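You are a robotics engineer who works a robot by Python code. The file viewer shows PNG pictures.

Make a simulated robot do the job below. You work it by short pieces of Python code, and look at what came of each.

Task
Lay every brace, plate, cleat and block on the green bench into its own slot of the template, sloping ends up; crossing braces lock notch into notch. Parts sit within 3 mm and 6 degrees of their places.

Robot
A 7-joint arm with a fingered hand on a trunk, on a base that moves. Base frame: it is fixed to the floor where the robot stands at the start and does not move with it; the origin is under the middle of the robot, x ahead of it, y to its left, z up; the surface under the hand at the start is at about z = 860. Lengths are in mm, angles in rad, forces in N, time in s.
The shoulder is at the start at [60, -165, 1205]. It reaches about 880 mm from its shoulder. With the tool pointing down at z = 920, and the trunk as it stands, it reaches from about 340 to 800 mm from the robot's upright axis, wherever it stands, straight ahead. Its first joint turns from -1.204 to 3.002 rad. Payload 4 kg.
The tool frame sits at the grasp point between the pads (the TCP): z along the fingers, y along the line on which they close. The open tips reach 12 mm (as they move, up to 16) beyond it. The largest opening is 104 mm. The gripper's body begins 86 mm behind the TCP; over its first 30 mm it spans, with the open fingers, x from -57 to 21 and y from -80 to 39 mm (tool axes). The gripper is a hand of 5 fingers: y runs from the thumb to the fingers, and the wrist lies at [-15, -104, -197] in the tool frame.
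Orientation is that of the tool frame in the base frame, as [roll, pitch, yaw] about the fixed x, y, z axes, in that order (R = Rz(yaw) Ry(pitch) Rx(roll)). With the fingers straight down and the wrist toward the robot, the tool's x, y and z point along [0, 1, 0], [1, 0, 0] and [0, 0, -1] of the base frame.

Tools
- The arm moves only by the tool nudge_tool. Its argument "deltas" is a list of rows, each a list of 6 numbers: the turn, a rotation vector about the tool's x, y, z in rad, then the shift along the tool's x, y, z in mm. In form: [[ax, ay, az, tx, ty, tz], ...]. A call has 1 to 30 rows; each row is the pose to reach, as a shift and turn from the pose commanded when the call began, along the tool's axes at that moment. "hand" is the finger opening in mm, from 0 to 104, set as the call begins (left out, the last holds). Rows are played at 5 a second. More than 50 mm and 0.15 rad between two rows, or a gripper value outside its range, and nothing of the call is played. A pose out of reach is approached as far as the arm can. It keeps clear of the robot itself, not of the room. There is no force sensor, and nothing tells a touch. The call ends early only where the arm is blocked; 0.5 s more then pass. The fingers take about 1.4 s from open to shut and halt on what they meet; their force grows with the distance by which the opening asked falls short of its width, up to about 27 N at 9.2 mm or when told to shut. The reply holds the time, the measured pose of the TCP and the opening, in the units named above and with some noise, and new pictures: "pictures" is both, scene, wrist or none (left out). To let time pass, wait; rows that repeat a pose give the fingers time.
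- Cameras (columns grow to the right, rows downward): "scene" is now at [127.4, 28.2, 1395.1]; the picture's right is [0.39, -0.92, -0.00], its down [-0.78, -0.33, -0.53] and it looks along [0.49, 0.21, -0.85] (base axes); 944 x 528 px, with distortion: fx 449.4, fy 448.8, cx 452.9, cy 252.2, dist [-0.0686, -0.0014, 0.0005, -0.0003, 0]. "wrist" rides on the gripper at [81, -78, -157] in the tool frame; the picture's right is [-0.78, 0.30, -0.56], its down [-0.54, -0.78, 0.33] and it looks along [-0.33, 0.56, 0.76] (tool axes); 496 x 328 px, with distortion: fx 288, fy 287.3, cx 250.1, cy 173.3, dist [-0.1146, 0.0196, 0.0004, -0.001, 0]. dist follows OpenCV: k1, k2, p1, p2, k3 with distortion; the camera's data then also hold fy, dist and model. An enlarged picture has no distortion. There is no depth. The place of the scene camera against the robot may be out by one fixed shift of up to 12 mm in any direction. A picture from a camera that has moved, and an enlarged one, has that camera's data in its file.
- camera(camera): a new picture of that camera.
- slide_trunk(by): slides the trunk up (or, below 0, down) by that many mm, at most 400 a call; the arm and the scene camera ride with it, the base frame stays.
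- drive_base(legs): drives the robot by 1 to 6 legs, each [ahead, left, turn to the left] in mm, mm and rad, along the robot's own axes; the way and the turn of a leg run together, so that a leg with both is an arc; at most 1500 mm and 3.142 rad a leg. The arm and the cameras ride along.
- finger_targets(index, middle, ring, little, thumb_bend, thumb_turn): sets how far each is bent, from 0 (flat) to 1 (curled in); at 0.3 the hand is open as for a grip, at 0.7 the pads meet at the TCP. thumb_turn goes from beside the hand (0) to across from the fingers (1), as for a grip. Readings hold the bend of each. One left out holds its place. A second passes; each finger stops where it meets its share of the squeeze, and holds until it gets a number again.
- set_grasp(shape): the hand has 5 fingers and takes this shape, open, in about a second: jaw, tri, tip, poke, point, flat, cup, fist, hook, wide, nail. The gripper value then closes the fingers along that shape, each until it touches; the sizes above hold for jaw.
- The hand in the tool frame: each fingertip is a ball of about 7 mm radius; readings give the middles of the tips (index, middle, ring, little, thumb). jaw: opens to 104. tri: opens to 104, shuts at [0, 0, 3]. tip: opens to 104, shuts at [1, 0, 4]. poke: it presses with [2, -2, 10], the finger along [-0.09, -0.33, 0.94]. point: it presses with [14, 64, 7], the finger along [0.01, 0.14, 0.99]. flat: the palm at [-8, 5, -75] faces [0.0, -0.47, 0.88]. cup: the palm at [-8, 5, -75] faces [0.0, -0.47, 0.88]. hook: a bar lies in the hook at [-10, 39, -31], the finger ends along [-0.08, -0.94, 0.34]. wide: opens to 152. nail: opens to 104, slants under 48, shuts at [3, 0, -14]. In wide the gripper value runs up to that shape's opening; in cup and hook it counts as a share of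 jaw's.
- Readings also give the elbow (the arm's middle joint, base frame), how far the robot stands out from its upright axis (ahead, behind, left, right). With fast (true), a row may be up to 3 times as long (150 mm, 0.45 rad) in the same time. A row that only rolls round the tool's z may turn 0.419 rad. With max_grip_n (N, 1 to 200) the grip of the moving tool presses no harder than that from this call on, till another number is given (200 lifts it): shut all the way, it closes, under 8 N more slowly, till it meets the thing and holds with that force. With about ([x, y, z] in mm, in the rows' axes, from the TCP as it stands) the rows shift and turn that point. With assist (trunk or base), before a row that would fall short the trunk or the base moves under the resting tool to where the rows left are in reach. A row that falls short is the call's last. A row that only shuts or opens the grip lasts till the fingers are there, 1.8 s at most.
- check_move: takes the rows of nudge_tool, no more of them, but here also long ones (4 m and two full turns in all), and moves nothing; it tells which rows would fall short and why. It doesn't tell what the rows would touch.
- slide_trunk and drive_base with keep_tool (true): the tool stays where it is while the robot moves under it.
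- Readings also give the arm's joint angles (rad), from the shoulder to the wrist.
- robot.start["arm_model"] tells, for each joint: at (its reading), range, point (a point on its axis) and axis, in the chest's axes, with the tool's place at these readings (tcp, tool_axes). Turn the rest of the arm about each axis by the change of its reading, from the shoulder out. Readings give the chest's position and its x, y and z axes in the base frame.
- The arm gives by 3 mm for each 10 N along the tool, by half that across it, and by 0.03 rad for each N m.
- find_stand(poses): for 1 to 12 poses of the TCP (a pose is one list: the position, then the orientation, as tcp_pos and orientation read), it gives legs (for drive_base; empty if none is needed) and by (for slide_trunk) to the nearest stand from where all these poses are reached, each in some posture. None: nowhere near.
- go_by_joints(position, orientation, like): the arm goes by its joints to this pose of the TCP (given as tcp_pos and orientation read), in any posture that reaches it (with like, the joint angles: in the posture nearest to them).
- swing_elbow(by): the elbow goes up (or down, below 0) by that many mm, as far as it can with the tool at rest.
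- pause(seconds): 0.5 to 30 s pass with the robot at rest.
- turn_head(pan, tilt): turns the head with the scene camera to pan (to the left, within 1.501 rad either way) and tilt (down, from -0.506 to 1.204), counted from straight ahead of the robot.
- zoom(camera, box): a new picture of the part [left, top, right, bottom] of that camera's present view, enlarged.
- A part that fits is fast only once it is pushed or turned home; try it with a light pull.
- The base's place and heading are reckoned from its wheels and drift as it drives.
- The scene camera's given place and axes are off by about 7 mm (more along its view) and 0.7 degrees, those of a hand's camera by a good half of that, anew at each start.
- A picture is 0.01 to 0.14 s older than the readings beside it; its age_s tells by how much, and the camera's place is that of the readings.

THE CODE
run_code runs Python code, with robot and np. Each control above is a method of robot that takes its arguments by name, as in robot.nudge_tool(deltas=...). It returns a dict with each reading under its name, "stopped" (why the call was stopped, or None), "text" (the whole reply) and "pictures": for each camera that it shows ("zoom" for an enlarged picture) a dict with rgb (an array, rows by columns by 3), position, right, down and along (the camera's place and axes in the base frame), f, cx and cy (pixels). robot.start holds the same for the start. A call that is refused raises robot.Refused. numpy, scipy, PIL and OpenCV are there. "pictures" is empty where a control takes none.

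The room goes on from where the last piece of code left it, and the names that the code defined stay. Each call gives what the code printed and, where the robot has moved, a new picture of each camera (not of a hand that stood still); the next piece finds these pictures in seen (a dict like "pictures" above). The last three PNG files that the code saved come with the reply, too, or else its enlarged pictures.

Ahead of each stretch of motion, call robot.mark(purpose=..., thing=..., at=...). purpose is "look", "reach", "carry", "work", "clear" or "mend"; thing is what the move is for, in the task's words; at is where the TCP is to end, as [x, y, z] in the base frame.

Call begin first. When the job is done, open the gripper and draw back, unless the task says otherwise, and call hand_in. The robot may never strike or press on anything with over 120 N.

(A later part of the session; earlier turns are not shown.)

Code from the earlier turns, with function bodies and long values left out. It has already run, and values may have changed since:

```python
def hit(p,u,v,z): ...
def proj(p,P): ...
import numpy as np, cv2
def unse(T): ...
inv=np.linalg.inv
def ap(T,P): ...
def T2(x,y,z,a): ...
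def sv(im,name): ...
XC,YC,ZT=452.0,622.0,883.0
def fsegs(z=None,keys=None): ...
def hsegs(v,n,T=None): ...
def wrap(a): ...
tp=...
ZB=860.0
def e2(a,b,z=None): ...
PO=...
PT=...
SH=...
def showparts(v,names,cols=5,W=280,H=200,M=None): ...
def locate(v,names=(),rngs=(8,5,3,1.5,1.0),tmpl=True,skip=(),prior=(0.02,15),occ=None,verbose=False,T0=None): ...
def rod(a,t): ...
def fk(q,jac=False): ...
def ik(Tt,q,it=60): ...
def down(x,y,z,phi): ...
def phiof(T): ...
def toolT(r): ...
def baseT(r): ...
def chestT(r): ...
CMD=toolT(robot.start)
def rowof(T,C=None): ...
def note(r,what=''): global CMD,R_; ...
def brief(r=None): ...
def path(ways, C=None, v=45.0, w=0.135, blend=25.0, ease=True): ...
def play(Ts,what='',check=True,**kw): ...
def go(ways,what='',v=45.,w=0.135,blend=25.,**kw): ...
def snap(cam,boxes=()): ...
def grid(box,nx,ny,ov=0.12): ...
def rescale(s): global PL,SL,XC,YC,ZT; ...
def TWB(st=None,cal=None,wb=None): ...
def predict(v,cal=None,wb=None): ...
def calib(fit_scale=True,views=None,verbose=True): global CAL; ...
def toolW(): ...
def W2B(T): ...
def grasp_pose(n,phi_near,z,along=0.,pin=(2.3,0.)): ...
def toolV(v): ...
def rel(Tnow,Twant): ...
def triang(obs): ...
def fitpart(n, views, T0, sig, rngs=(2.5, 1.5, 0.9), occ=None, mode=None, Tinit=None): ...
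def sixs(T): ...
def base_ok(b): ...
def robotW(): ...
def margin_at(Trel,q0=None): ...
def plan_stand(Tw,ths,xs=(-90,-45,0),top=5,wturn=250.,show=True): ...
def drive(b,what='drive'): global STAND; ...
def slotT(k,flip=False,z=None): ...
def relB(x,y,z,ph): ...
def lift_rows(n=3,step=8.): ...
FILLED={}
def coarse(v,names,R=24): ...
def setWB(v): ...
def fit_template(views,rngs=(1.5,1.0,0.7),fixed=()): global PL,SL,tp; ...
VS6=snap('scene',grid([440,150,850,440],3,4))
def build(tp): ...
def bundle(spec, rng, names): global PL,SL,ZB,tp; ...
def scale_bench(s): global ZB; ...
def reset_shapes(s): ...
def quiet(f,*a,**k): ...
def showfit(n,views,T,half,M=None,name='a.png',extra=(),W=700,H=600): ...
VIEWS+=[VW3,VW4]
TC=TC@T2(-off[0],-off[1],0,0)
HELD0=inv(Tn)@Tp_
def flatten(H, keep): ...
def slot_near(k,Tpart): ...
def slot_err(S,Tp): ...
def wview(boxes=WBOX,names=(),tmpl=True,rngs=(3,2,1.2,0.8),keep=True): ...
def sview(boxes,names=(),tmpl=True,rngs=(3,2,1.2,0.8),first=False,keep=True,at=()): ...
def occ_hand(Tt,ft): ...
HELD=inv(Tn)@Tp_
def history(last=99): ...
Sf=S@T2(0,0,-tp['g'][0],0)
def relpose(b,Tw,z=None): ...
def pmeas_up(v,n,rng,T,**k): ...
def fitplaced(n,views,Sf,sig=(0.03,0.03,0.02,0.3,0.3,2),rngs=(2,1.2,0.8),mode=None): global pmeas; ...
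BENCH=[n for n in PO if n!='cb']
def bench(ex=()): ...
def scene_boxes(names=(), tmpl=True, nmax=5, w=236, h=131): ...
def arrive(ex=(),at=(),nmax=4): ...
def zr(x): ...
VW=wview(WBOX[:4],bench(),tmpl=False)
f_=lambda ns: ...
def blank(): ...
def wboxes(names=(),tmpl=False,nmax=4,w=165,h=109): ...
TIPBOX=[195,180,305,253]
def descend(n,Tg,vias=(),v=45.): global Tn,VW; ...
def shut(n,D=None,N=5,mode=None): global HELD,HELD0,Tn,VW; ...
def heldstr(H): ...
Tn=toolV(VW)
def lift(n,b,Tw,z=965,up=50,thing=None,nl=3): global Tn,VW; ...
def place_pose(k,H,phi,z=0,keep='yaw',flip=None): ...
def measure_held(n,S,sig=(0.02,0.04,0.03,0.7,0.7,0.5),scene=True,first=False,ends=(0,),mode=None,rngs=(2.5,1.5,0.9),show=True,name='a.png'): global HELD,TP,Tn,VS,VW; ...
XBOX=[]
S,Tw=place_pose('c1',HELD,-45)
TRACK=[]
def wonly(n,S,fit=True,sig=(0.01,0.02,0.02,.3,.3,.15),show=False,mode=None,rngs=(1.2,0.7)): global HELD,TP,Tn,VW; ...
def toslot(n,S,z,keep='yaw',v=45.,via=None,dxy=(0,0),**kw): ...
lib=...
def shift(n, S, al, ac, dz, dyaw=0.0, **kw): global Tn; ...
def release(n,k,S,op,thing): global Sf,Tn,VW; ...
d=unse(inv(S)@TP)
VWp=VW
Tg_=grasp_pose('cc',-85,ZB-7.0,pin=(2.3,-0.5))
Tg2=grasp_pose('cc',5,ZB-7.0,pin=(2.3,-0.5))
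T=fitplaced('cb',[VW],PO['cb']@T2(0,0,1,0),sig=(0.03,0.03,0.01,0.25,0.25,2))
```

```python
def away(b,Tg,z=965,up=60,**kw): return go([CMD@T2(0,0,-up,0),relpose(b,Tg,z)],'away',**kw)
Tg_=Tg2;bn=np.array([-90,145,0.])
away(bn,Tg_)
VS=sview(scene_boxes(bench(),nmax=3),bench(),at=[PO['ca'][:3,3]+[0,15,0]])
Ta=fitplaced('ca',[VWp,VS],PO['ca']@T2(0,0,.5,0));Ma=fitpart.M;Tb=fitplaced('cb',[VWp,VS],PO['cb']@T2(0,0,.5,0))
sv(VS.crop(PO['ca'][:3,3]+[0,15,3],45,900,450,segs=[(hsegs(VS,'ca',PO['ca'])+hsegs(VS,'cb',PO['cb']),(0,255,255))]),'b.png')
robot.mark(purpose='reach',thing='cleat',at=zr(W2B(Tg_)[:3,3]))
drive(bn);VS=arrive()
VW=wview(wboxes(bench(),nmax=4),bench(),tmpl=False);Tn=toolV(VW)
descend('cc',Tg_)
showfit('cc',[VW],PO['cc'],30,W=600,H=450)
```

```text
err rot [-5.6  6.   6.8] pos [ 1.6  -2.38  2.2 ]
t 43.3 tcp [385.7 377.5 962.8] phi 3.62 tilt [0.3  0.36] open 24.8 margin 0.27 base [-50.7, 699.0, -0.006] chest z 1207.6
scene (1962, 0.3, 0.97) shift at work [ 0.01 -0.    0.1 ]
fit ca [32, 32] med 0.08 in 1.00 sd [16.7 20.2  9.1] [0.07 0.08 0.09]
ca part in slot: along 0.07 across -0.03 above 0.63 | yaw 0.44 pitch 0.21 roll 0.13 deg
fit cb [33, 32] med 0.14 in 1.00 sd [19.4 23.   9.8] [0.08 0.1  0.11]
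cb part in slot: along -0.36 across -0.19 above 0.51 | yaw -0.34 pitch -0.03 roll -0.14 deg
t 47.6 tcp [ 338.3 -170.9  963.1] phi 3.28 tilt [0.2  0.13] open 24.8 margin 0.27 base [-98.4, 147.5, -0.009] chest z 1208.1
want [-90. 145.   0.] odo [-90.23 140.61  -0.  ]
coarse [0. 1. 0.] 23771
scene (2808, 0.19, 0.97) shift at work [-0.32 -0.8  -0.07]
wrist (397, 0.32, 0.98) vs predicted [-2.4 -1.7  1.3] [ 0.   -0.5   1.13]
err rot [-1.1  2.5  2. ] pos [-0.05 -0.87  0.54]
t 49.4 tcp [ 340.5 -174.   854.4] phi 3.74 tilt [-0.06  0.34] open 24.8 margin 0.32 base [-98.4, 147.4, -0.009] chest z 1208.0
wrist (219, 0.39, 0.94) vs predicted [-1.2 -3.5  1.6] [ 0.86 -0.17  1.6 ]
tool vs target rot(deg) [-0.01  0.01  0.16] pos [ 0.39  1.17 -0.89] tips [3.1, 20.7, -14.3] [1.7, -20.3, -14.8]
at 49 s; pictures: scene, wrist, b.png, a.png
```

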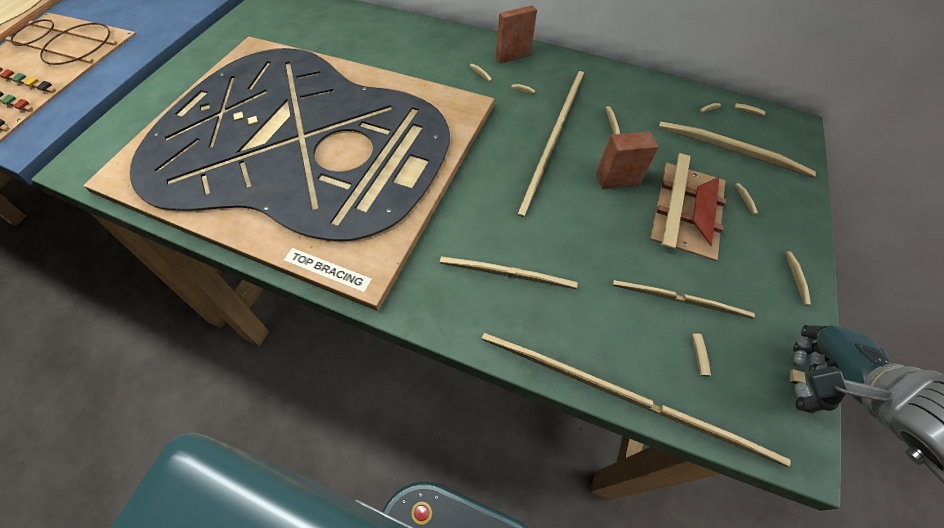

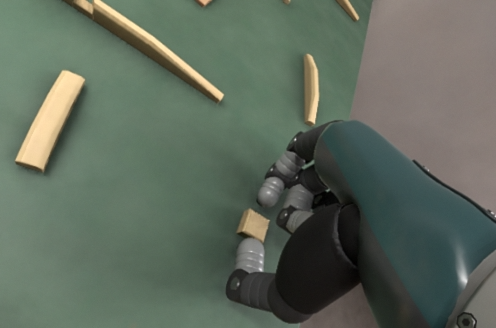

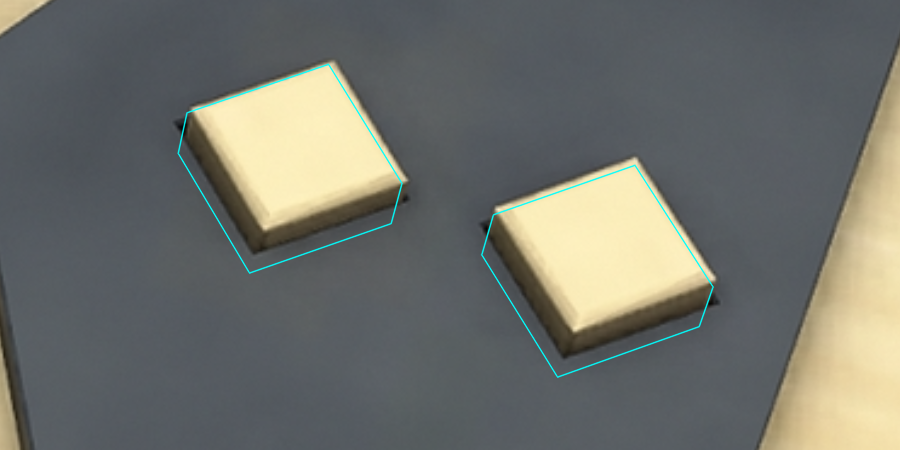

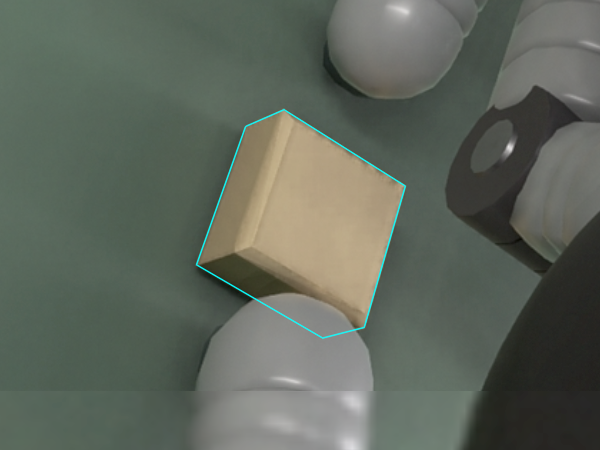

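```python
lib=r'''
def shut(n,D=None,N=5,mode=None,hold=2):
    global VW,Tn,HELD0,HELD
    T=CMD@(np.eye(4) if D is None else D);play([T]*hold,'shut '+n,hand=0,max_grip_n=N)
    VW=wview(wboxes(bench(),nmax=3)+[TIPBOX],bench([n]),tmpl=False,keep=False);Tn=toolV(VW)
    T=fitpart(n,[VW],PO[n],[0.02,0.01,0.1,3,3,0.2],occ=occ_hand(Tn,R_['fingertips']),rngs=(4,2.5,1.5,0.9),mode=mode);HELD=HELD0=inv(Tn)@T
    print('moved',sixs(inv(PO[n])@T));print('held',heldstr(HELD),'tips',R_['fingertips'][0],R_['fingertips'][4])
    showfit(n,[VW],T,max(22,min(60,SH[PT[n]][1][0]*0.6)),fitpart.M,W=500,H=380)
'''
open('lib18.py','w').write(lib);exec(lib)
shut('cc',T2(0,-0.6,0.8,0),hold=1)
S,Tw=place_pose('c3',HELD,-45);bn=np.array([-60,800,0.])
robot.mark(purpose='carry',thing='cleat',at=zr(W2B(Tw)[:3,3]))
k=lift('cc',bn,Tw)
if k>10 and R_['opening']>6:
    drive(bn);measure_held('cc',S,first=True,name='c.png')
    toslot('cc',S,8,via=25,fit=False)
```

```text
err rot [-0. -0.  0.] pos [ 0.42  0.43 -1.6 ]
t 50.1 tcp [ 340.3 -173.6  855.2] phi 3.74 tilt [-0.06  0.34] open 16.1 margin 0.32 base [-98.4, 147.4, -0.009] chest z 1208.1
wrist (197, 0.4, 0.94) vs predicted [ 0.9 -1.4 -0.1] [ 0.26 -0.88  0.18]
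fit cc [39] med 0.12 in 1.00 sd [17.3  9.6 10.4] [0.15 0.13 0.19]
moved rot(deg) [-0.07 -0.07  0.34] pos [ 2.11 -0.41  0.01]
held pos [ 2.16  1.   -6.71] yaw -0.45 pitch 0.16 roll -0.07 tips [2.9, 13.9, -13.6] [2.2, -15.6, -15.1]
err rot [-1.6  2.  -6.4] pos [ 0.5  -1.86  2.4 ]
t 53.9 tcp [416.6 187.4 962.6] phi -45.60 tilt [0.15 0.01] open 11.4 margin 0.26 base [-98.4, 147.4, -0.009] chest z 1207.1
fit cc [34] med 0.14 in 1.00 sd [18.4 30.3 14.9] [0.23 0.17 0.27]
held pos [ 2.51  0.34 -6.61] yaw 0.25 pitch -0.01 roll -0.68
t 57.9 tcp [451.8 849.1 962.6] phi -45.02 tilt [0.23 0.1 ] open 11.5 margin 0.26 base [-58.1, 806.0, -0.002] chest z 1207.6
want [-60. 800.   0.] odo [-55.72 798.85   0.01]
coarse [-2.  2.  3.] 14480
scene (1391, 0.21, 0.98) shift at work [-0.84  1.21 -0.05]
wrist (1277, 0.44, 0.94) vs predicted [ 0.7  0.5 -0.1] [-0.11 -0.15  0.93]
fit cc [16, 28] med 0.34 in 0.98 sd [17.3 19.7 12.3] [0.26 0.07 0.08]
held pos [ 2.68  0.39 -6.83] yaw 1.22 pitch 0.79 roll -1.06
part in slot: along -9.65 across 2.91 above 82.18 | yaw -0.64 pitch -1.16 roll -0.73 deg
err rot [ 1.6 -1.3  1. ] pos [-0.05 -0.87  1.52]
t 59.3 tcp [456.  840.9 886.9] phi -44.45 tilt [0.02 0.15] open 11.5 margin 0.35 base [-58.0, 806.4, -0.002] chest z 1207.3
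wrist (1093, 0.47, 0.9) vs predicted [-1.1 -0.8  2.3] [ 0.52 -0.11 -0.27]
rigid: part in slot: along -0.21 across 0.67 above 7.72 | yaw -0.13 pitch -1.13 roll -0.75 deg
track err [-1.1  0.4  2. ] [ 0.67 -0.2   0.28] dq [-115.   -6. -102.  -47. -119.  -99.   34.]
at 59 s; pictures: scene, wrist, a.png, b.png, c.png
```

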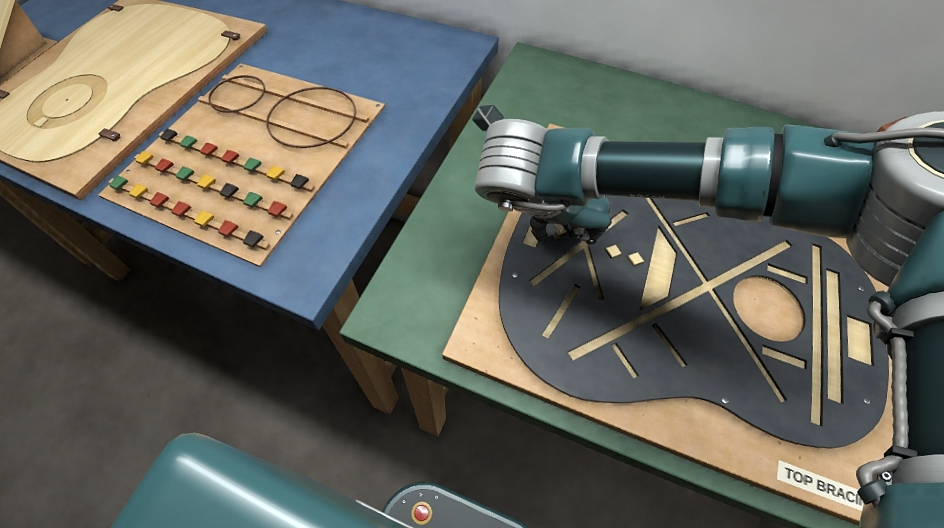

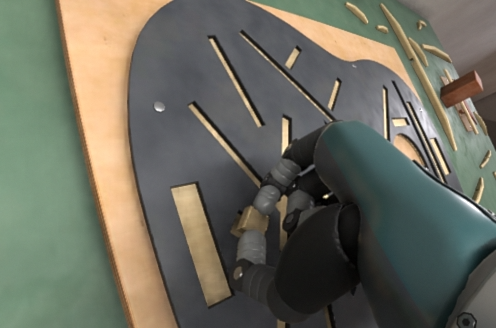

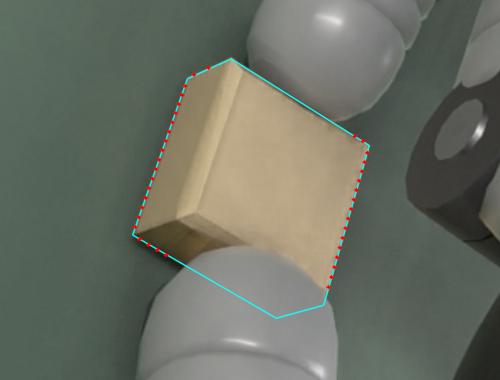

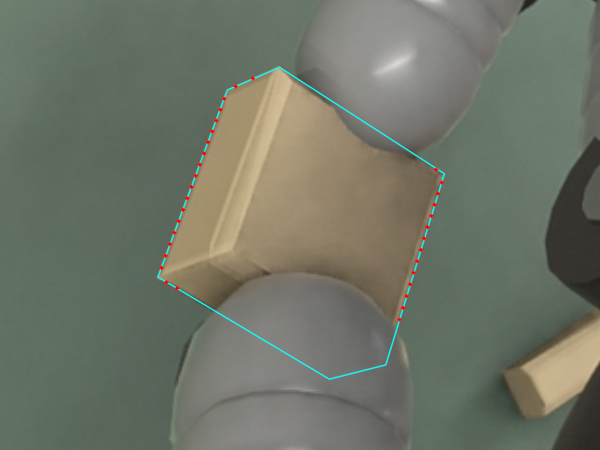

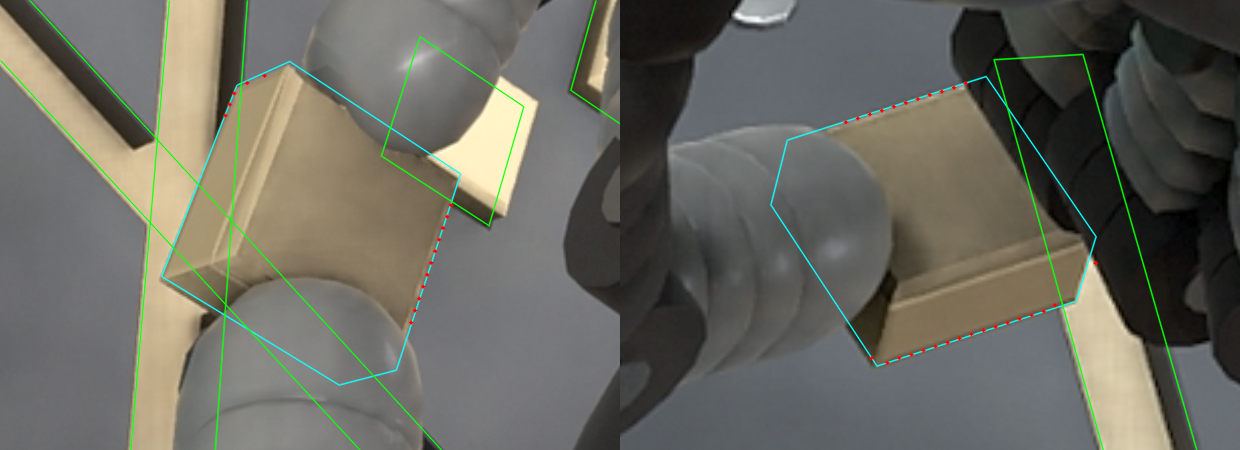

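```python
toslot('cc',S,-0.3,v=5,via=3,fit=False,show=True)
d=unse(inv(S)@TP)
if abs(d[3])<0.65 and abs(d[4])<0.65 and d[5]<0.6: release('cc','c3',S,24,'cleat')
```

```text
err rot [-1.1  0.4  2. ] pos [-0.83  0.58 -0.93]
t 60.4 tcp [455.5 839.3 879.8] phi -44.45 tilt [0.02 0.15] open 11.5 margin 0.37 base [-58.0, 806.4, -0.002] chest z 1207.3
wrist (1017, 0.44, 0.91) vs predicted [-2.4  0.9 -0.2] [ 0.1  -0.15 -0.81]
rigid: part in slot: along 0.76 across 0.11 above 0.25 | yaw -0.14 pitch -1.16 roll -0.76 deg
track err [-1.5  0.2  2.2] [ 0.1   0.77 -0.55] dq [-12.  -1. -10.  -7. -12. -11.   3.]
at 60 s; pictures: scene, wrist, a.png
```

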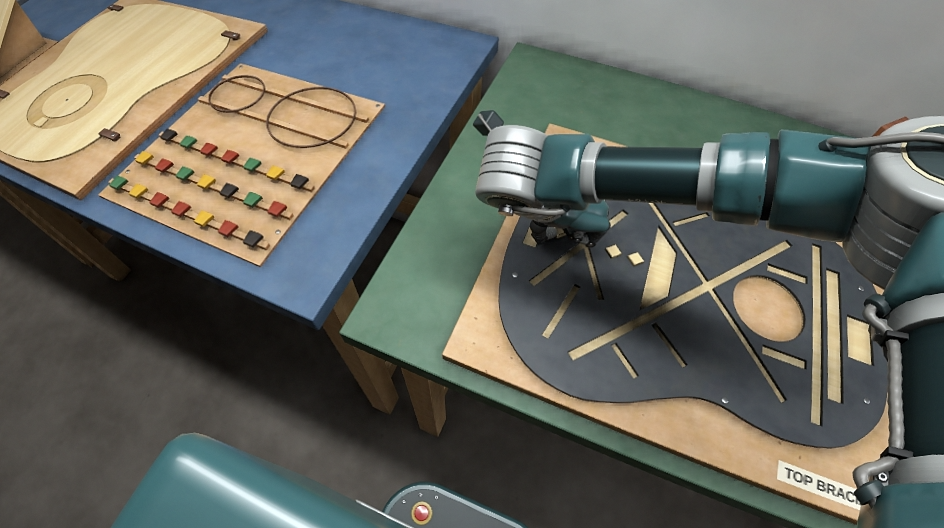

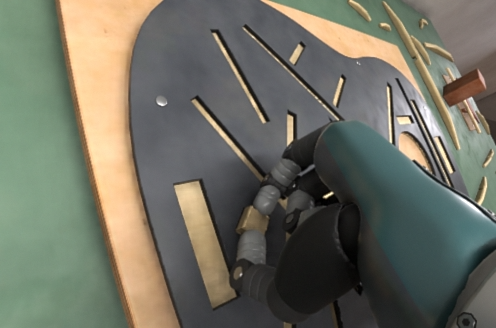

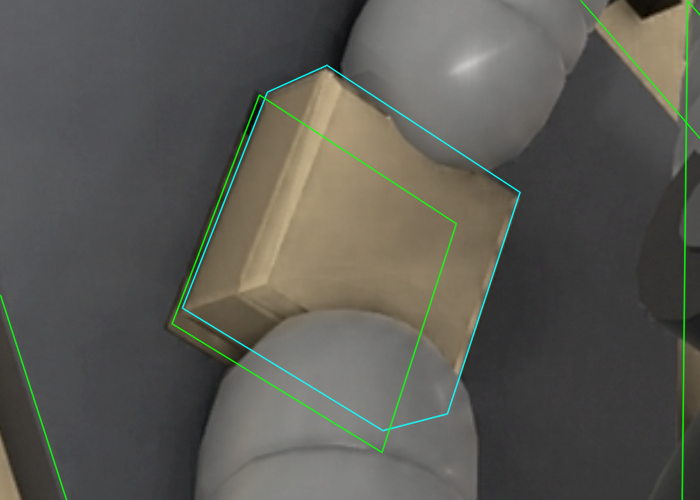

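```python
shift('cc',S,-0.3,0,0.4,fit=False)
d=unse(inv(S)@TP)
if abs(d[3])<0.72 and abs(d[4])<0.65 and d[5]<0.9: release('cc','c3',S,24,'cleat')
```

```text
err rot [ 0. -0.  0.] pos [-0.57  0.15 -0.1 ]
t 60.9 tcp [455.  839.  880.3] phi -44.45 tilt [0.02 0.15] open 11.5 margin 0.36 base [-58.0, 806.4, -0.002] chest z 1207.3
wrist (1026, 0.45, 0.91) vs predicted [-2.3  1.  -0.2] [ 0.07 -0.19 -0.83]
rigid: part in slot: along 0.64 across -0.39 above 0.75 | yaw -0.12 pitch -1.14 roll -0.75 deg
err rot [ 0.  0. -0.] pos [-0.14 -0.28  0.9 ]
t 62.4 tcp [454.7 839.1 879.4] phi -44.45 tilt [0.02 0.15] open 23.1 margin 0.36 base [-58.0, 806.4, -0.002] chest z 1207.3
wrist (1019, 0.44, 0.92) vs predicted [-1.2 -0.8 -0.6] [ 0.28  0.38 -0.97]
fit cc [32] med 0.11 in 1.00 sd [21.2 21.3  8.5] [0.18 0.18 0.32]
cc part in slot: along -0.23 across -0.23 above -0.18 | yaw 0.04 pitch -0.40 roll 0.33 deg
at 62 s; pictures: scene, wrist, b.png
```

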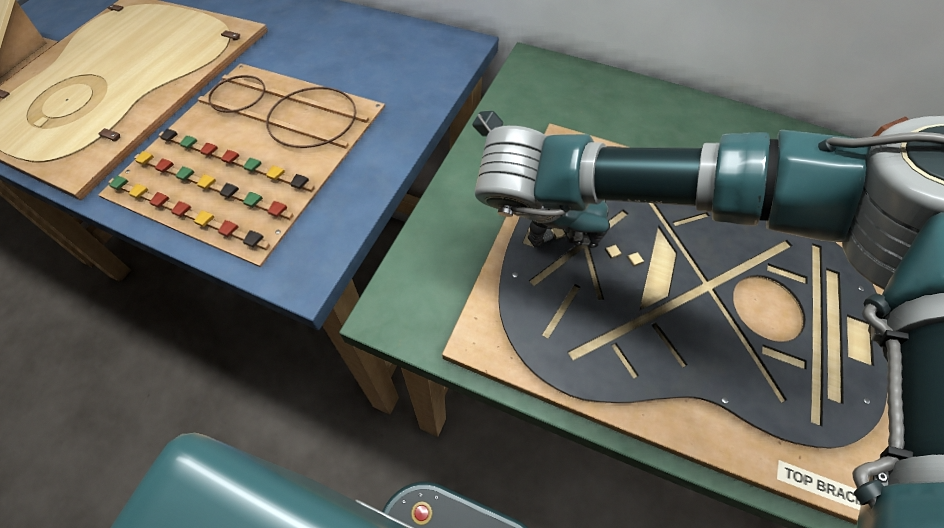

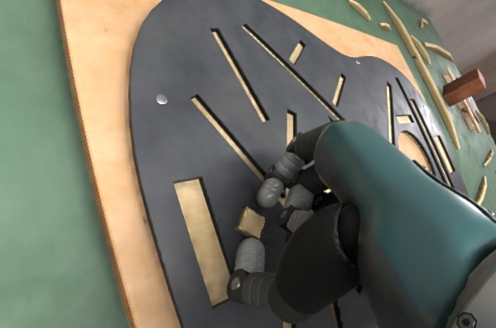

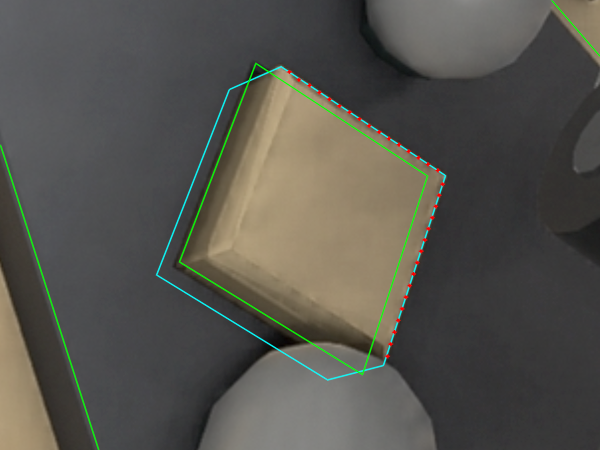

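```python
lib=r'''
import copy
def part_boxes(n,xs,T=None,w=100,h=66):
    v=snap('wrist');out=[]
    Tl=HELD if T is None else T;sg=np.sign(Tl[0,0])
    for x in xs:
        P=ap(v.G@inv(TC),ap(Tl,[sg*x,0,5]));u=proj(v.full,P)[0]
        l=int(np.clip(u[0]-w/2,0,496-w));t=int(np.clip(u[1]-h/2,0,328-h));out.append([l,t,l+w,t+h])
    return out
def set_xbox(n,T=None):
    global XBOX
    L=SH[PT[n]][1][0]/2
    XBOX=[] if L<26 else part_boxes(n,[L-12],T) if L<50 else part_boxes(n,[x for x in (55,100,140) if x<L+20],T,w=130,h=86)
def shut(n,D=None,N=5,mode=None,hold=2,sig=(0.02,0.004,0.1,3,3,0.2)):
    global VW,Tn,HELD0,HELD
    set_xbox(n,inv(Tn)@PO[n])
    T=CMD@(np.eye(4) if D is None else D);play([T]*hold,'shut '+n,hand=0,max_grip_n=N)
    VW=wview(wboxes(bench([n]),nmax=3)+[TIPBOX]+XBOX,bench([n]),tmpl=False,keep=False);Tn=toolV(VW)
    T=fitpart(n,[VW],PO[n],sig,occ=occ_hand(Tn,R_['fingertips']),rngs=(5,3,1.5,0.9),mode=mode);HELD=HELD0=inv(Tn)@T
    print('moved',sixs(inv(PO[n])@T));print('held',heldstr(HELD),'tips',R_['fingertips'][0],R_['fingertips'][4])
    showfit(n,[VW],T,max(22,min(110,SH[PT[n]][1][0]*0.62)),fitpart.M,W=600,H=380)
def lift(n,b,Tw,z=965,up=50,nl=3,mode=None,vias=(),**kw):
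    global VL,HELD
    L_=lift_rows(nl);play(L_+path([L_[-1]@T2(0,0,-up,0)]+list(vias)+[relpose(b,Tw,z)],C=L_[-1],**kw),'lift '+n)
    if n in BENCH: BENCH.remove(n)
    v=snap('wrist',[TIPBOX]+XBOX);v.T=predict(v);T=toolV(v);VL=v
    Tp=fitpart(n,[v],T@HELD,[0.03,0.05,0.03,1,1,0.3],occ=occ_hand(T,R_['fingertips']),rngs=(4,2.5,1.5,0.9),mode=mode);HELD=inv(T)@Tp;print('held',heldstr(HELD))
    showfit(n,[v],Tp,max(22,min(110,SH[PT[n]][1][0]*0.62)),fitpart.M,W=600,H=380,name='b.png')
    return len(fitpart.M[0]['i'])
def approach(n,phi,dz,b,op,along=0.,thing='brace',z=965,zb=None,**kw):
    global Tg_,VS,VW,Tn
    Tg_=grasp_pose(n,phi,(ZB if zb is None else zb)-6.7+dz,along=along,pin=(2.5,0))
    away(b,Tg_,z=z,hand=op,**kw)
def arrive_down(n,b,thing='brace'):
    global VS,VW,Tn,XBOX
    XBOX=[];robot.mark(purpose='reach',thing=thing,at=zr(W2B(Tg_)[:3,3]))
    if b is not None: drive(b);VS=arrive()
    VW=wview(wboxes(bench(),nmax=4),bench(),tmpl=False);Tn=toolV(VW)
    descend(n,Tg_);showfit(n,[VW],PO[n],max(30,min(80,SH[PT[n]][1][0]*0.62)),W=600,H=380)
def check(n,views=(),ends=(0,),name='c.png',mode=None):
    v=sview(scene_boxes(bench(),nmax=2),bench(),at=[ap(PO[n],[x,0,5]) for x in ends]);vs=list(views)+[v]
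    T=fitplaced(n,vs,PO[n]@T2(0,0,.4,0),sig=(0.03,0.02,0.01,0.3,0.3,2),mode=mode);print('   (floor bias 0.4 already taken off)')
    showfit(n,[v],T,max(22,SH[PT[n]][1][0]*0.62),fitpart.M[-1:],W=700,H=380,name=name);return T
'''
open('lib19.py','w').write(lib);exec(lib)
o=plan_stand(grasp_pose('lb',-71,853),[0],xs=(-90,-45,0),top=3)
VWp=VW;bn=np.array([-60,130,0.])
approach('lb',-71,2.0,bn,19)
check('cc',[VWp])
arrive_down('lb',bn)
```

```text
658 [-45.   146.19] 0 [ 552.02 -320.    -71.33] 0.5
658 [-90.   146.19] 0 [ 597.02 -320.    -71.33] 0.55
660 [  0.   146.19] 0 [ 507.02 -320.    -71.33] 0.45
err rot [ 2.6 -2.  -4.1] pos [ 1.38 -0.39 -2.  ]
t 65.3 tcp [509.4 502.2 967. ] phi -71.21 tilt [-0.16  0.1 ] open 18.5 margin 0.39 base [-58.0, 806.4, -0.002] chest z 1207.2
scene (1603, 0.19, 0.97) shift at work [-0.01 -0.04  0.15]
fit cc [32, 32] med 0.22 in 1.00 sd [19.4 14.3  7.2] [0.08 0.07 0.09]
cc part in slot: along -0.28 across -0.17 above 0.55 | yaw -0.07 pitch -0.05 roll 0.18 deg
   (floor bias 0.4 already taken off)
t 69.9 tcp [ 497.4 -171.6  965.9] phi -71.84 tilt [-0.16  0.11] open 18.5 margin 0.39 base [-69.8, 142.7, -0.014] chest z 1207.2
want [-60. 130.   0.] odo [-62.  137.4  -0. ]
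coarse [-1. -5.  0.] 23923
scene (2843, 0.21, 0.96) shift at work [ 0.14  0.17 -0.04]
wrist (141, 0.18, 0.99) vs predicted [ 1.4  0.9 -1.4] [ 0.14  0.17 -0.11]
err rot [ 3.6 -1.8 -3.6] pos [ 0.73 -0.81  0.49]
t 71.1 tcp [ 496.3 -171.6  856.1] phi -71.84 tilt [-0.16  0.11] open 18.5 margin 0.53 base [-69.8, 143.2, -0.014] chest z 1207.9
wrist (69, 0.24, 0.99) vs predicted [-0.4 -1.9 -0.8] [-0.4   0.52 -0.4 ]
tool vs target rot(deg) [ 0.19 -0.25 -0.18] pos [ 0.56 -0.24  0.22] tips [3.2, 16.9, -12.7] [2.1, -18.8, -15.5]
at 71 s; pictures: scene, wrist, c.png, a.png
```

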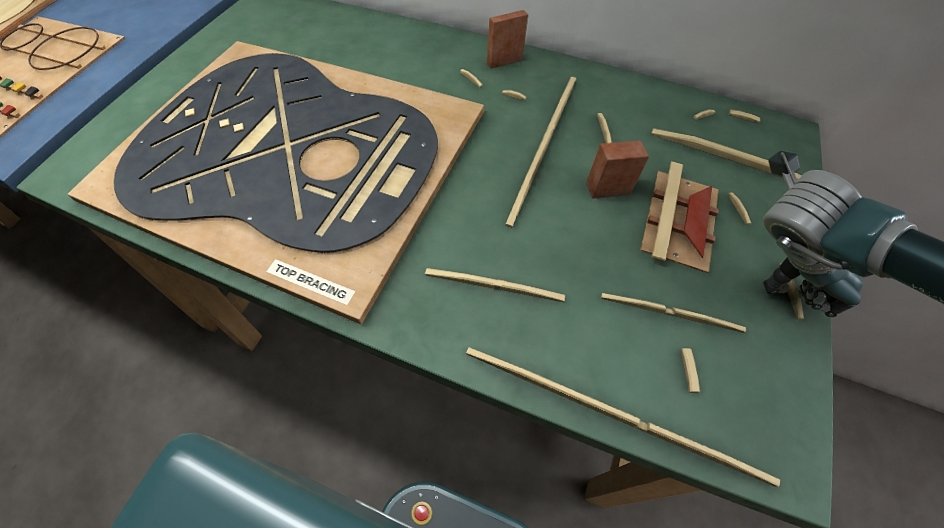

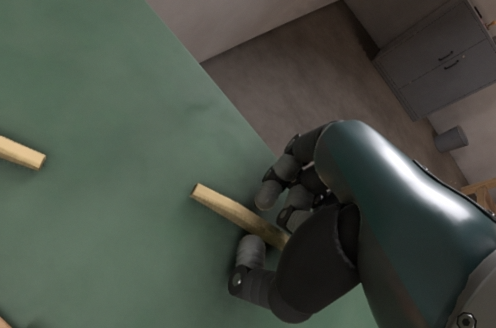

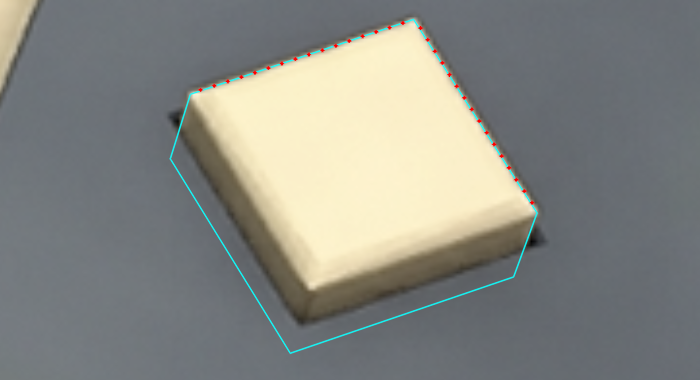

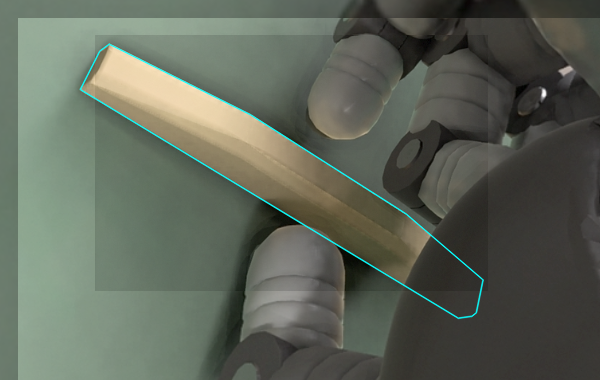

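```python
lib=r'''
DEPTH=4.05
def measure_held(n,S,sig=(0.02,0.03,0.02,0.7,0.7,0.5),first=False,ends=None,mode=None,rngs=(2.5,1.5,0.9),name='c.png',use_lift=False,scene=True):
    global VW,VS,Tn,HELD,TP
    Tp=predict(snap('wrist'))@inv(TC)@HELD;L=SH[PT[n]][1][0]/2
    if ends is None: ends=(0,) if L<70 else (-L+50,L-50) if L<150 else (-L+50,0,L-50)
    vs=[]
    if scene: VS=sview(scene_boxes(bench(),nmax=3),bench(),first=first,at=[ap(Tp,[x,0,3]) for x in ends]);vs=[VS]
    VW=wview(wboxes(bench(),True,nmax=4)+[TIPBOX]+XBOX,bench());Tn=toolV(VW);vs=[VW]+vs;ns=len(vs)
    if use_lift: VL.T=VW.T.copy();vs.append(VL)
    TP=fitpart(n,vs,Tn@HELD,sig,occ=occ_hand(Tn,R_['fingertips']),mode=mode,rngs=rngs);HELD=inv(Tn)@TP
    print('held',heldstr(HELD));print(slot_err(S,TP))
    showfit(n,vs[:ns],TP,max(22,L*1.24),fitpart.M[:ns],W=620,H=420,name=name)
def release(n,k,S,op,thing='brace',mode=None):
    global VW,Tn,Sf,VWp
    robot.mark(purpose='clear',thing=thing,at=zr(CMD[:3,3]+[0,0,85]))
    play([CMD],'open '+n,hand=op);FILLED[k]=n;Sf=S@T2(0,0,-DEPTH,0);PO[n]=Sf
    VW=VWp=wview(wboxes(bench(),True,nmax=3)+[TIPBOX]+XBOX,bench());Tn=toolV(VW)
    T=fitplaced(n,[VW],Sf,rngs=(3,2,1),sig=(0.03,0.02,0.005,0.25,0.25,2),mode=mode)
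    showfit(n,[VW],Sf,max(22,min(110,SH[PT[n]][1][0]*0.62)),fitpart.M,extra=[(fsegs(keys=[k]),(0,255,0))],W=700,H=450,name='b.png');return T
def check(n,views=(),ends=(0,),name='c.png',mode=None):
    v=sview(scene_boxes(bench(),nmax=2),bench(),at=[ap(PO[n],[x,0,5]) for x in ends]);vs=list(views)+[v]
    T=fitplaced(n,vs,PO[n],sig=(0.03,0.02,0.01,0.3,0.3,2),mode=mode)
    showfit(n,[v],PO[n],max(22,SH[PT[n]][1][0]*0.62),fitpart.M[-1:],W=600,H=340,name=name);return T
'''
open('lib20.py','w').write(lib);exec(lib)
for n in ('ca','cb','cc'): PO[n][2,3]=ZT-DEPTH
shut('lb',hold=2)
S,Tw=place_pose('lF',HELD,-78);o=plan_stand(Tw,[0],xs=(-60,-20),top=2);bn=o[0][1]
robot.mark(purpose='carry',thing='brace',at=zr(W2B(Tw)[:3,3]))
k=lift('lb',bn,Tw)
if k>20:
    drive(bn);measure_held('lb',S,first=True)
```

```text
err rot [ 0. -0. -0.] pos [ 0.06 -0.19 -0.3 ]
t 72.8 tcp [ 496.3 -171.4  856.4] phi -71.84 tilt [-0.16  0.11] open 3.3 margin 0.53 base [-69.8, 143.1, -0.014] chest z 1207.8
wrist (21, 0.1, 1.0) vs predicted [-0.4 -0.4 -1.2] [0.04 0.62 0.35]
fit lb [94] med 0.36 in 1.00 sd [9.3 3.9 2.8] [0.1  0.12 0.19]
moved rot(deg) [-1.89  0.03  0.42] pos [-0.7  -2.17  0.07]
held pos [ 2.08 -1.91 -5.51] yaw -0.20 pitch -0.17 roll 1.68 tips [4.0, 7.2, -13.3] [1.5, -11.4, -14.5]
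796 [-60.   882.53] 0 [631.05 -80.   -78.38] 0.38
810 [-60.   942.53] 0 [ 631.05 -140.    -78.38] 0.41
err rot [ 0.6 -3.   2.9] pos [-0.39  0.1   1.3 ]
t 75.5 tcp [559.7  54.1 963.7] phi -79.34 tilt [-0.18  0.  ] open 3.3 margin 0.20 base [-69.8, 143.2, -0.014] chest z 1209.8
fit lb [13] med 0.16 in 1.00 sd [22.9 38.7 23.1] [0.89 0.53 0.29]
held pos [ 2.21 -1.79 -5.49] yaw -0.53 pitch -0.14 roll 1.42
at 76 s; pictures: scene, wrist, a.png, b.png
```

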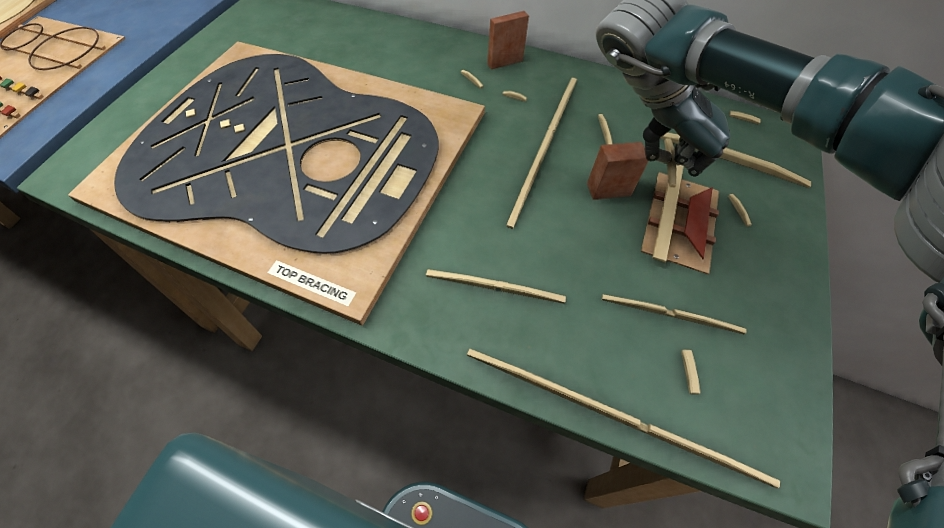

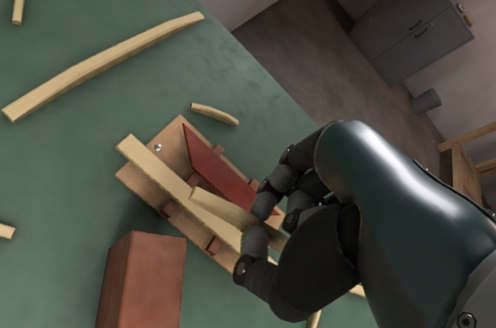

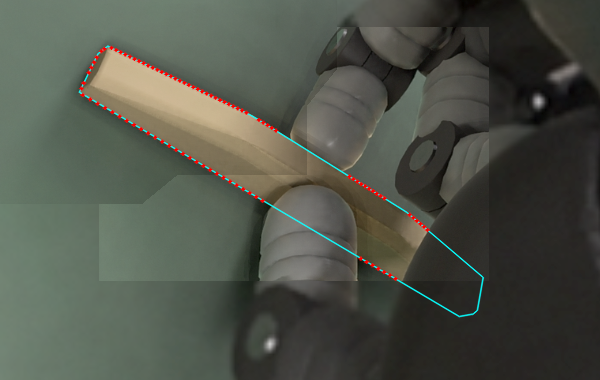

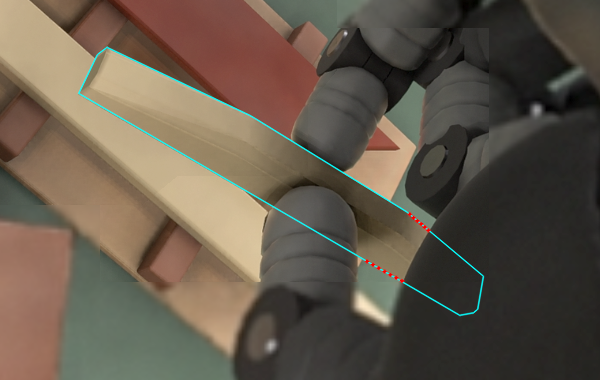

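```python
p=VL.full
for uv in [(460,190),(452,160),(490,205),(426,110)]: print(uv,hit(p,*uv,0).round(),hit(p,*uv,450).round())
drive(bn);measure_held('lb',S,first=True)
```

```text
(460, 190) [-2026. -2779.     0.] [ -961. -1603.   450.]
(452, 160) [-1839. -3145.     0.] [ -849. -1822.   450.]
(490, 205) [-3018. -3386.     0.] [-1554. -1966.   450.]
(426, 110) [-1197. -3453.     0.] [ -465. -2007.   450.]
t 79.5 tcp [571.  786.9 964.7] phi -79.97 tilt [-0.04 -0.1 ] open 3.5 margin 0.20 base [-54.1, 879.7, -0.02] chest z 1209.0
want [-60.   882.53   0.  ] odo [-55.82 869.67  -0.01]
coarse [3. 9. 3.] 15477
scene (1563, 0.15, 0.97) shift at work [-0.6   1.38 -0.17]
wrist (944, 0.52, 0.95) vs predicted [-0.1 -1.4  0. ] [ 0.51  0.07 -0.11]
fit lb [72, 113] med 0.39 in 0.97 sd [8.4 2.5 1.6] [0.1  0.07 0.12]
held pos [ 2.04 -1.71 -4.76] yaw -1.32 pitch -0.39 roll 2.50
part in slot: along -2.18 across 6.97 above 83.13 | yaw 0.28 pitch 0.29 roll -2.35 deg
at 80 s; pictures: scene, wrist, c.png
```

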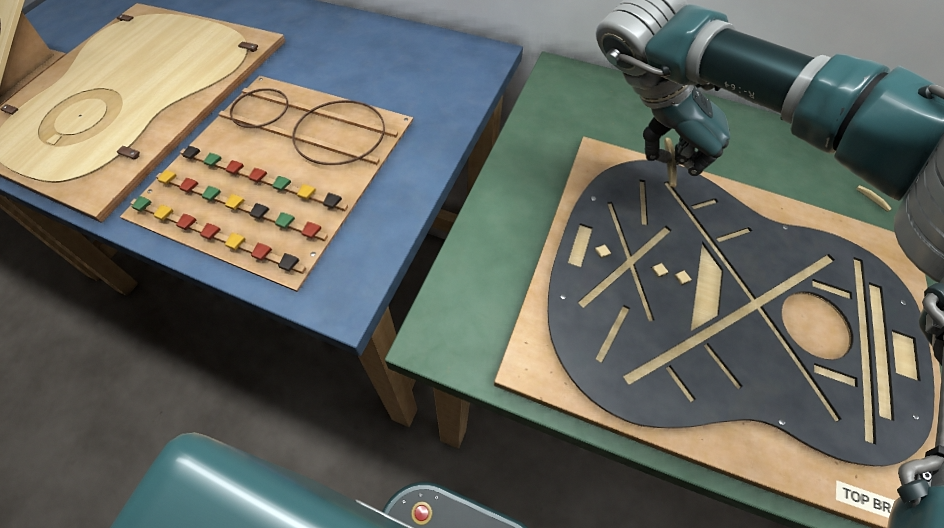

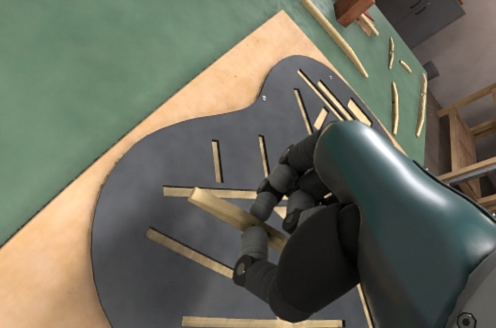

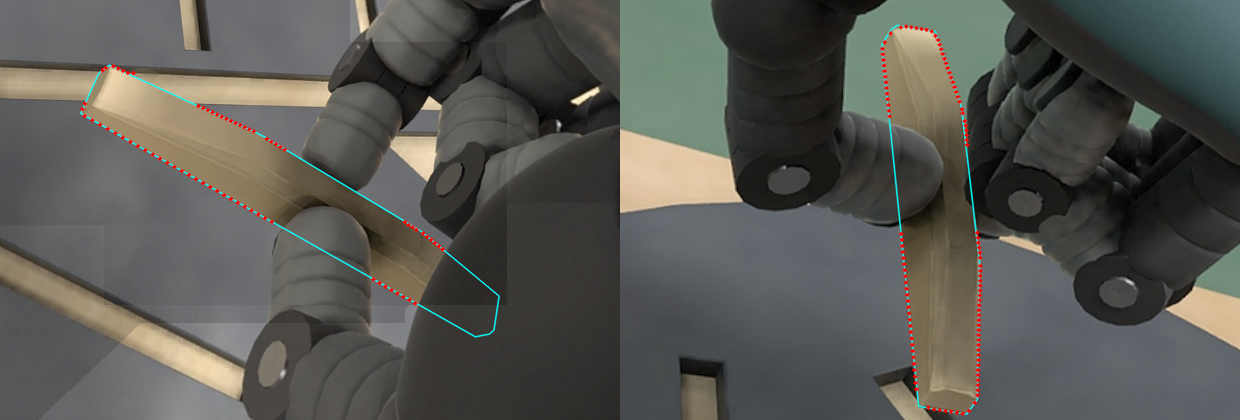

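```python
lib=r'''
def move_slot(n,S,z,keep='yaw',v=45.,via=None,dxy=(0,0)):
    global TWANT
    TWANT=Tw=S@T2(dxy[0],dxy[1],z,0)@inv(flatten(HELD,keep))
    go(([rel(Tn,Tw@T2(0,0,-via,0))] if via else [])+[rel(Tn,Tw)],'slot '+n,v=v,blend=min(15,(via or 0)*0.6))
def ends_err(n,S,Tp):
    L=SH[PT[n]][1][0]/2;E=ap(inv(S)@Tp,[[-L,0,0],[L,0,0]]);print('   ends across %.2f %.2f  above %.2f %.2f  along %.2f'%(E[0,1],E[1,1],E[0,2],E[1,2],E[:,0].mean()));return E
def hover(n,S,z=6,keep='yaw',**kw):
    move_slot(n,S,z,keep,via=25);measure_held(n,S,sig=(0.01,0.02,0.02,.5,.5,.4),rngs=(1.5,0.9,0.6),**kw);return ends_err(n,S,TP)
def insert(n,S,z,keep='yaw',via=None,v=4,**kw):
    h=(inv(S)@Tn@HELD)[2,3]-z
    move_slot(n,S,z,keep,v=v,via=via or min(h*0.55,4));wonly(n,S,fit=False,show=True);e=unse(inv(TWANT)@Tn);print('track err',(e[:3]*1000).round(1),e[3:]);return ends_err(n,S,TP)
'''
open('lib21.py','w').write(lib);exec(lib)
E=hover('lb',S,6)
E=insert('lb',S,-1.6)
```

```text
err rot [-1.4 -0.7 -4.8] pos [0.9  0.39 0.57]
t 81.3 tcp [568.6 793.2 887. ] phi -79.97 tilt [ 0.06 -0.02] open 3.5 margin 0.30 base [-54.1, 879.3, -0.02] chest z 1209.1
scene (1216, 0.2, 0.98) shift at work [-0.18 -0.09  0.15]
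wrist (852, 0.49, 0.92) vs predicted [-0.5 -0.3 -1. ] [ 0.49 -0.55  0.76]
fit lb [70, 75] med 0.25 in 1.00 sd [6.8 3.2 1.8] [0.08 0.07 0.12]
held pos [ 2.1  -1.72 -4.76] yaw -1.32 pitch -0.50 roll 2.46
part in slot: along -1.34 across 0.50 above 5.84 | yaw 0.29 pitch 0.42 roll -2.41 deg
   ends across 0.29 0.72  above 6.17 5.51  along -1.34
err rot [2.4 2.9 5.1] pos [-0.39 -0.11 -0.15]
t 82.4 tcp [566.8 793.5 879.7] phi -80.55 tilt [0.31 0.2 ] open 3.5 margin 0.31 base [-54.1, 879.2, -0.02] chest z 1209.1
wrist (797, 0.49, 0.94) vs predicted [ 0.1 -1.4 -0.8] [-0.2  -0.07  0.1 ]
rigid: part in slot: along 0.65 across -0.12 above -0.86 | yaw -0.20 pitch 0.88 roll -2.57 deg
track err [2.2 5.6 3.9] [-0.63 -0.13 -0.72]
   ends across 0.05 -0.30  above -0.19 -1.53  along 0.65
at 82 s; pictures: scene, wrist, c.png, a.png
```

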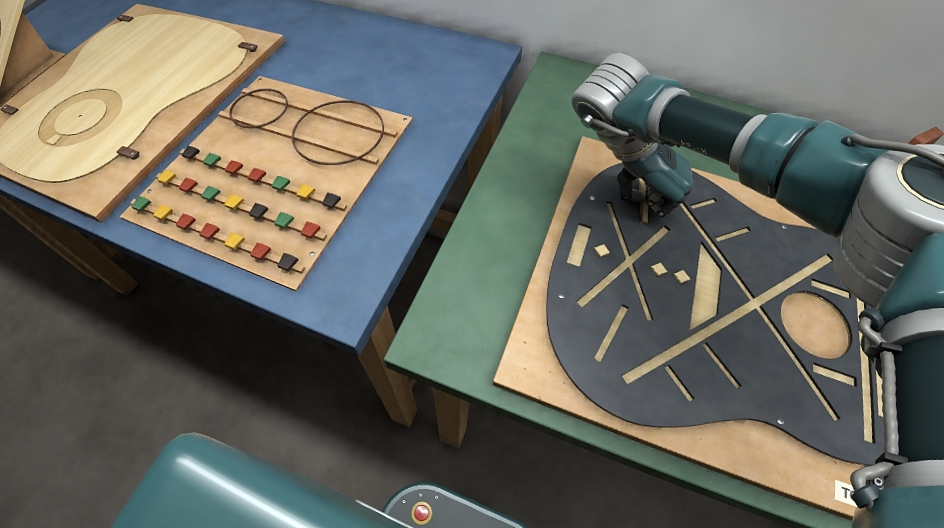

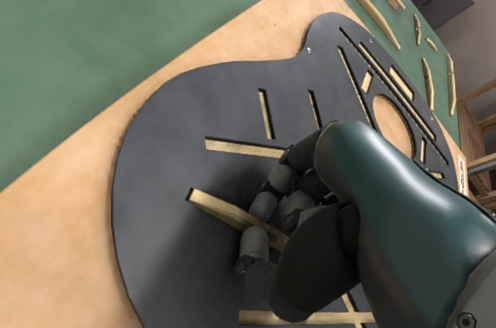

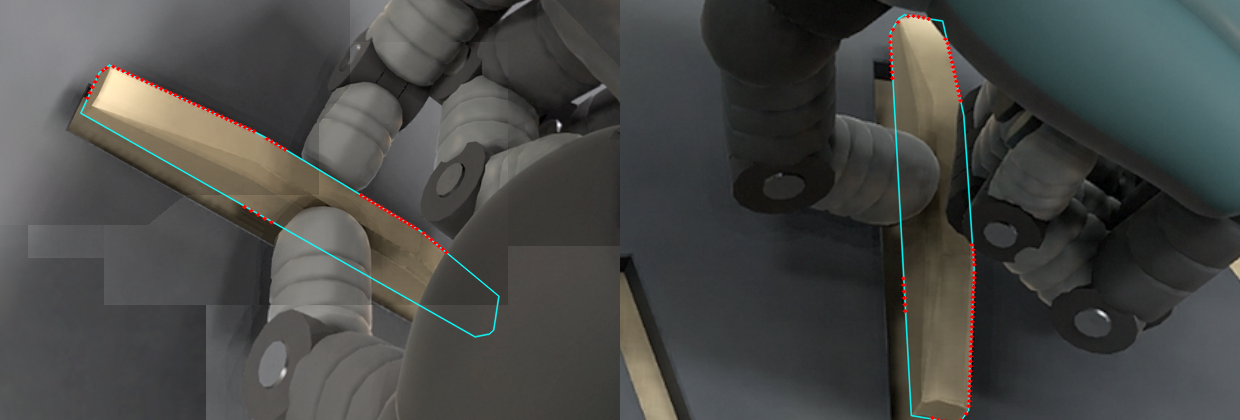

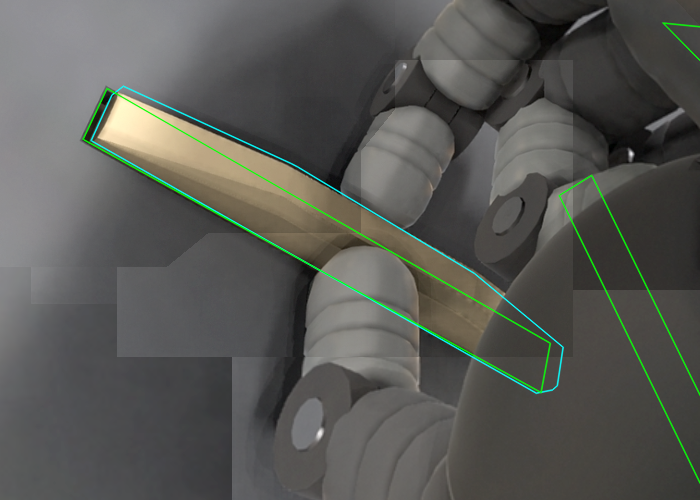

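```python
print(tp['l'],SH['l'][1][0])
sc=[v for v in VIEWS if v.cam=='scene' and v.stand in(1,3,5)]
ims=[]
for k in ('lF','lN'):
    for e in (-1,1):
        ims.append(VS6.crop(ap(slotT(k,z=ZT),[e*43,0,0]),12,300,260,segs=[(fsegs(keys=[k]),(0,255,0)),(fsegs(ZT-5,keys=[k]),(255,0,0))]))
VS=sview([],bench(),at=[ap(TP,[0,0,3])],keep=False,tmpl=True);VS.T=[v for v in VIEWS if v.cam=='scene'][-1].T.copy()
T=fitplaced('lb',[VW,VS],TP,sig=(0.02,0.04,0.02,1,1,1));print(slot_err(S,T));ends_err('lb',S,T)
b=VS.crop(ap(TP,[30,0,0]),25,1200,500,segs=[(fsegs(keys=['lF']),(0,255,0))])
sv((255*(np.vstack([np.hstack(ims),b])/255.)**0.7).astype(np.uint8),'a.png')
```

```text
[114.88 804.82   0.21  88.64   8.8 ] 87.67253859773166
scene (1244, 0.47, 0.97) shift at work [-1.81 -0.1   2.45]
fit lb [74, 48] med 0.12 in 0.97 sd [10.8 11.9  4.4] [0.53 0.14 0.33]
lb part in slot: along 0.33 across -0.01 above 0.00 | yaw 0.11 pitch -2.74 roll 0.28 deg
part in slot: along 0.98 across -0.13 above -0.86 | yaw -0.04 pitch -1.86 roll -2.29 deg
   ends across -0.13 -0.13  above -2.28 0.56  along 0.98
at 82 s; pictures: a.png
```

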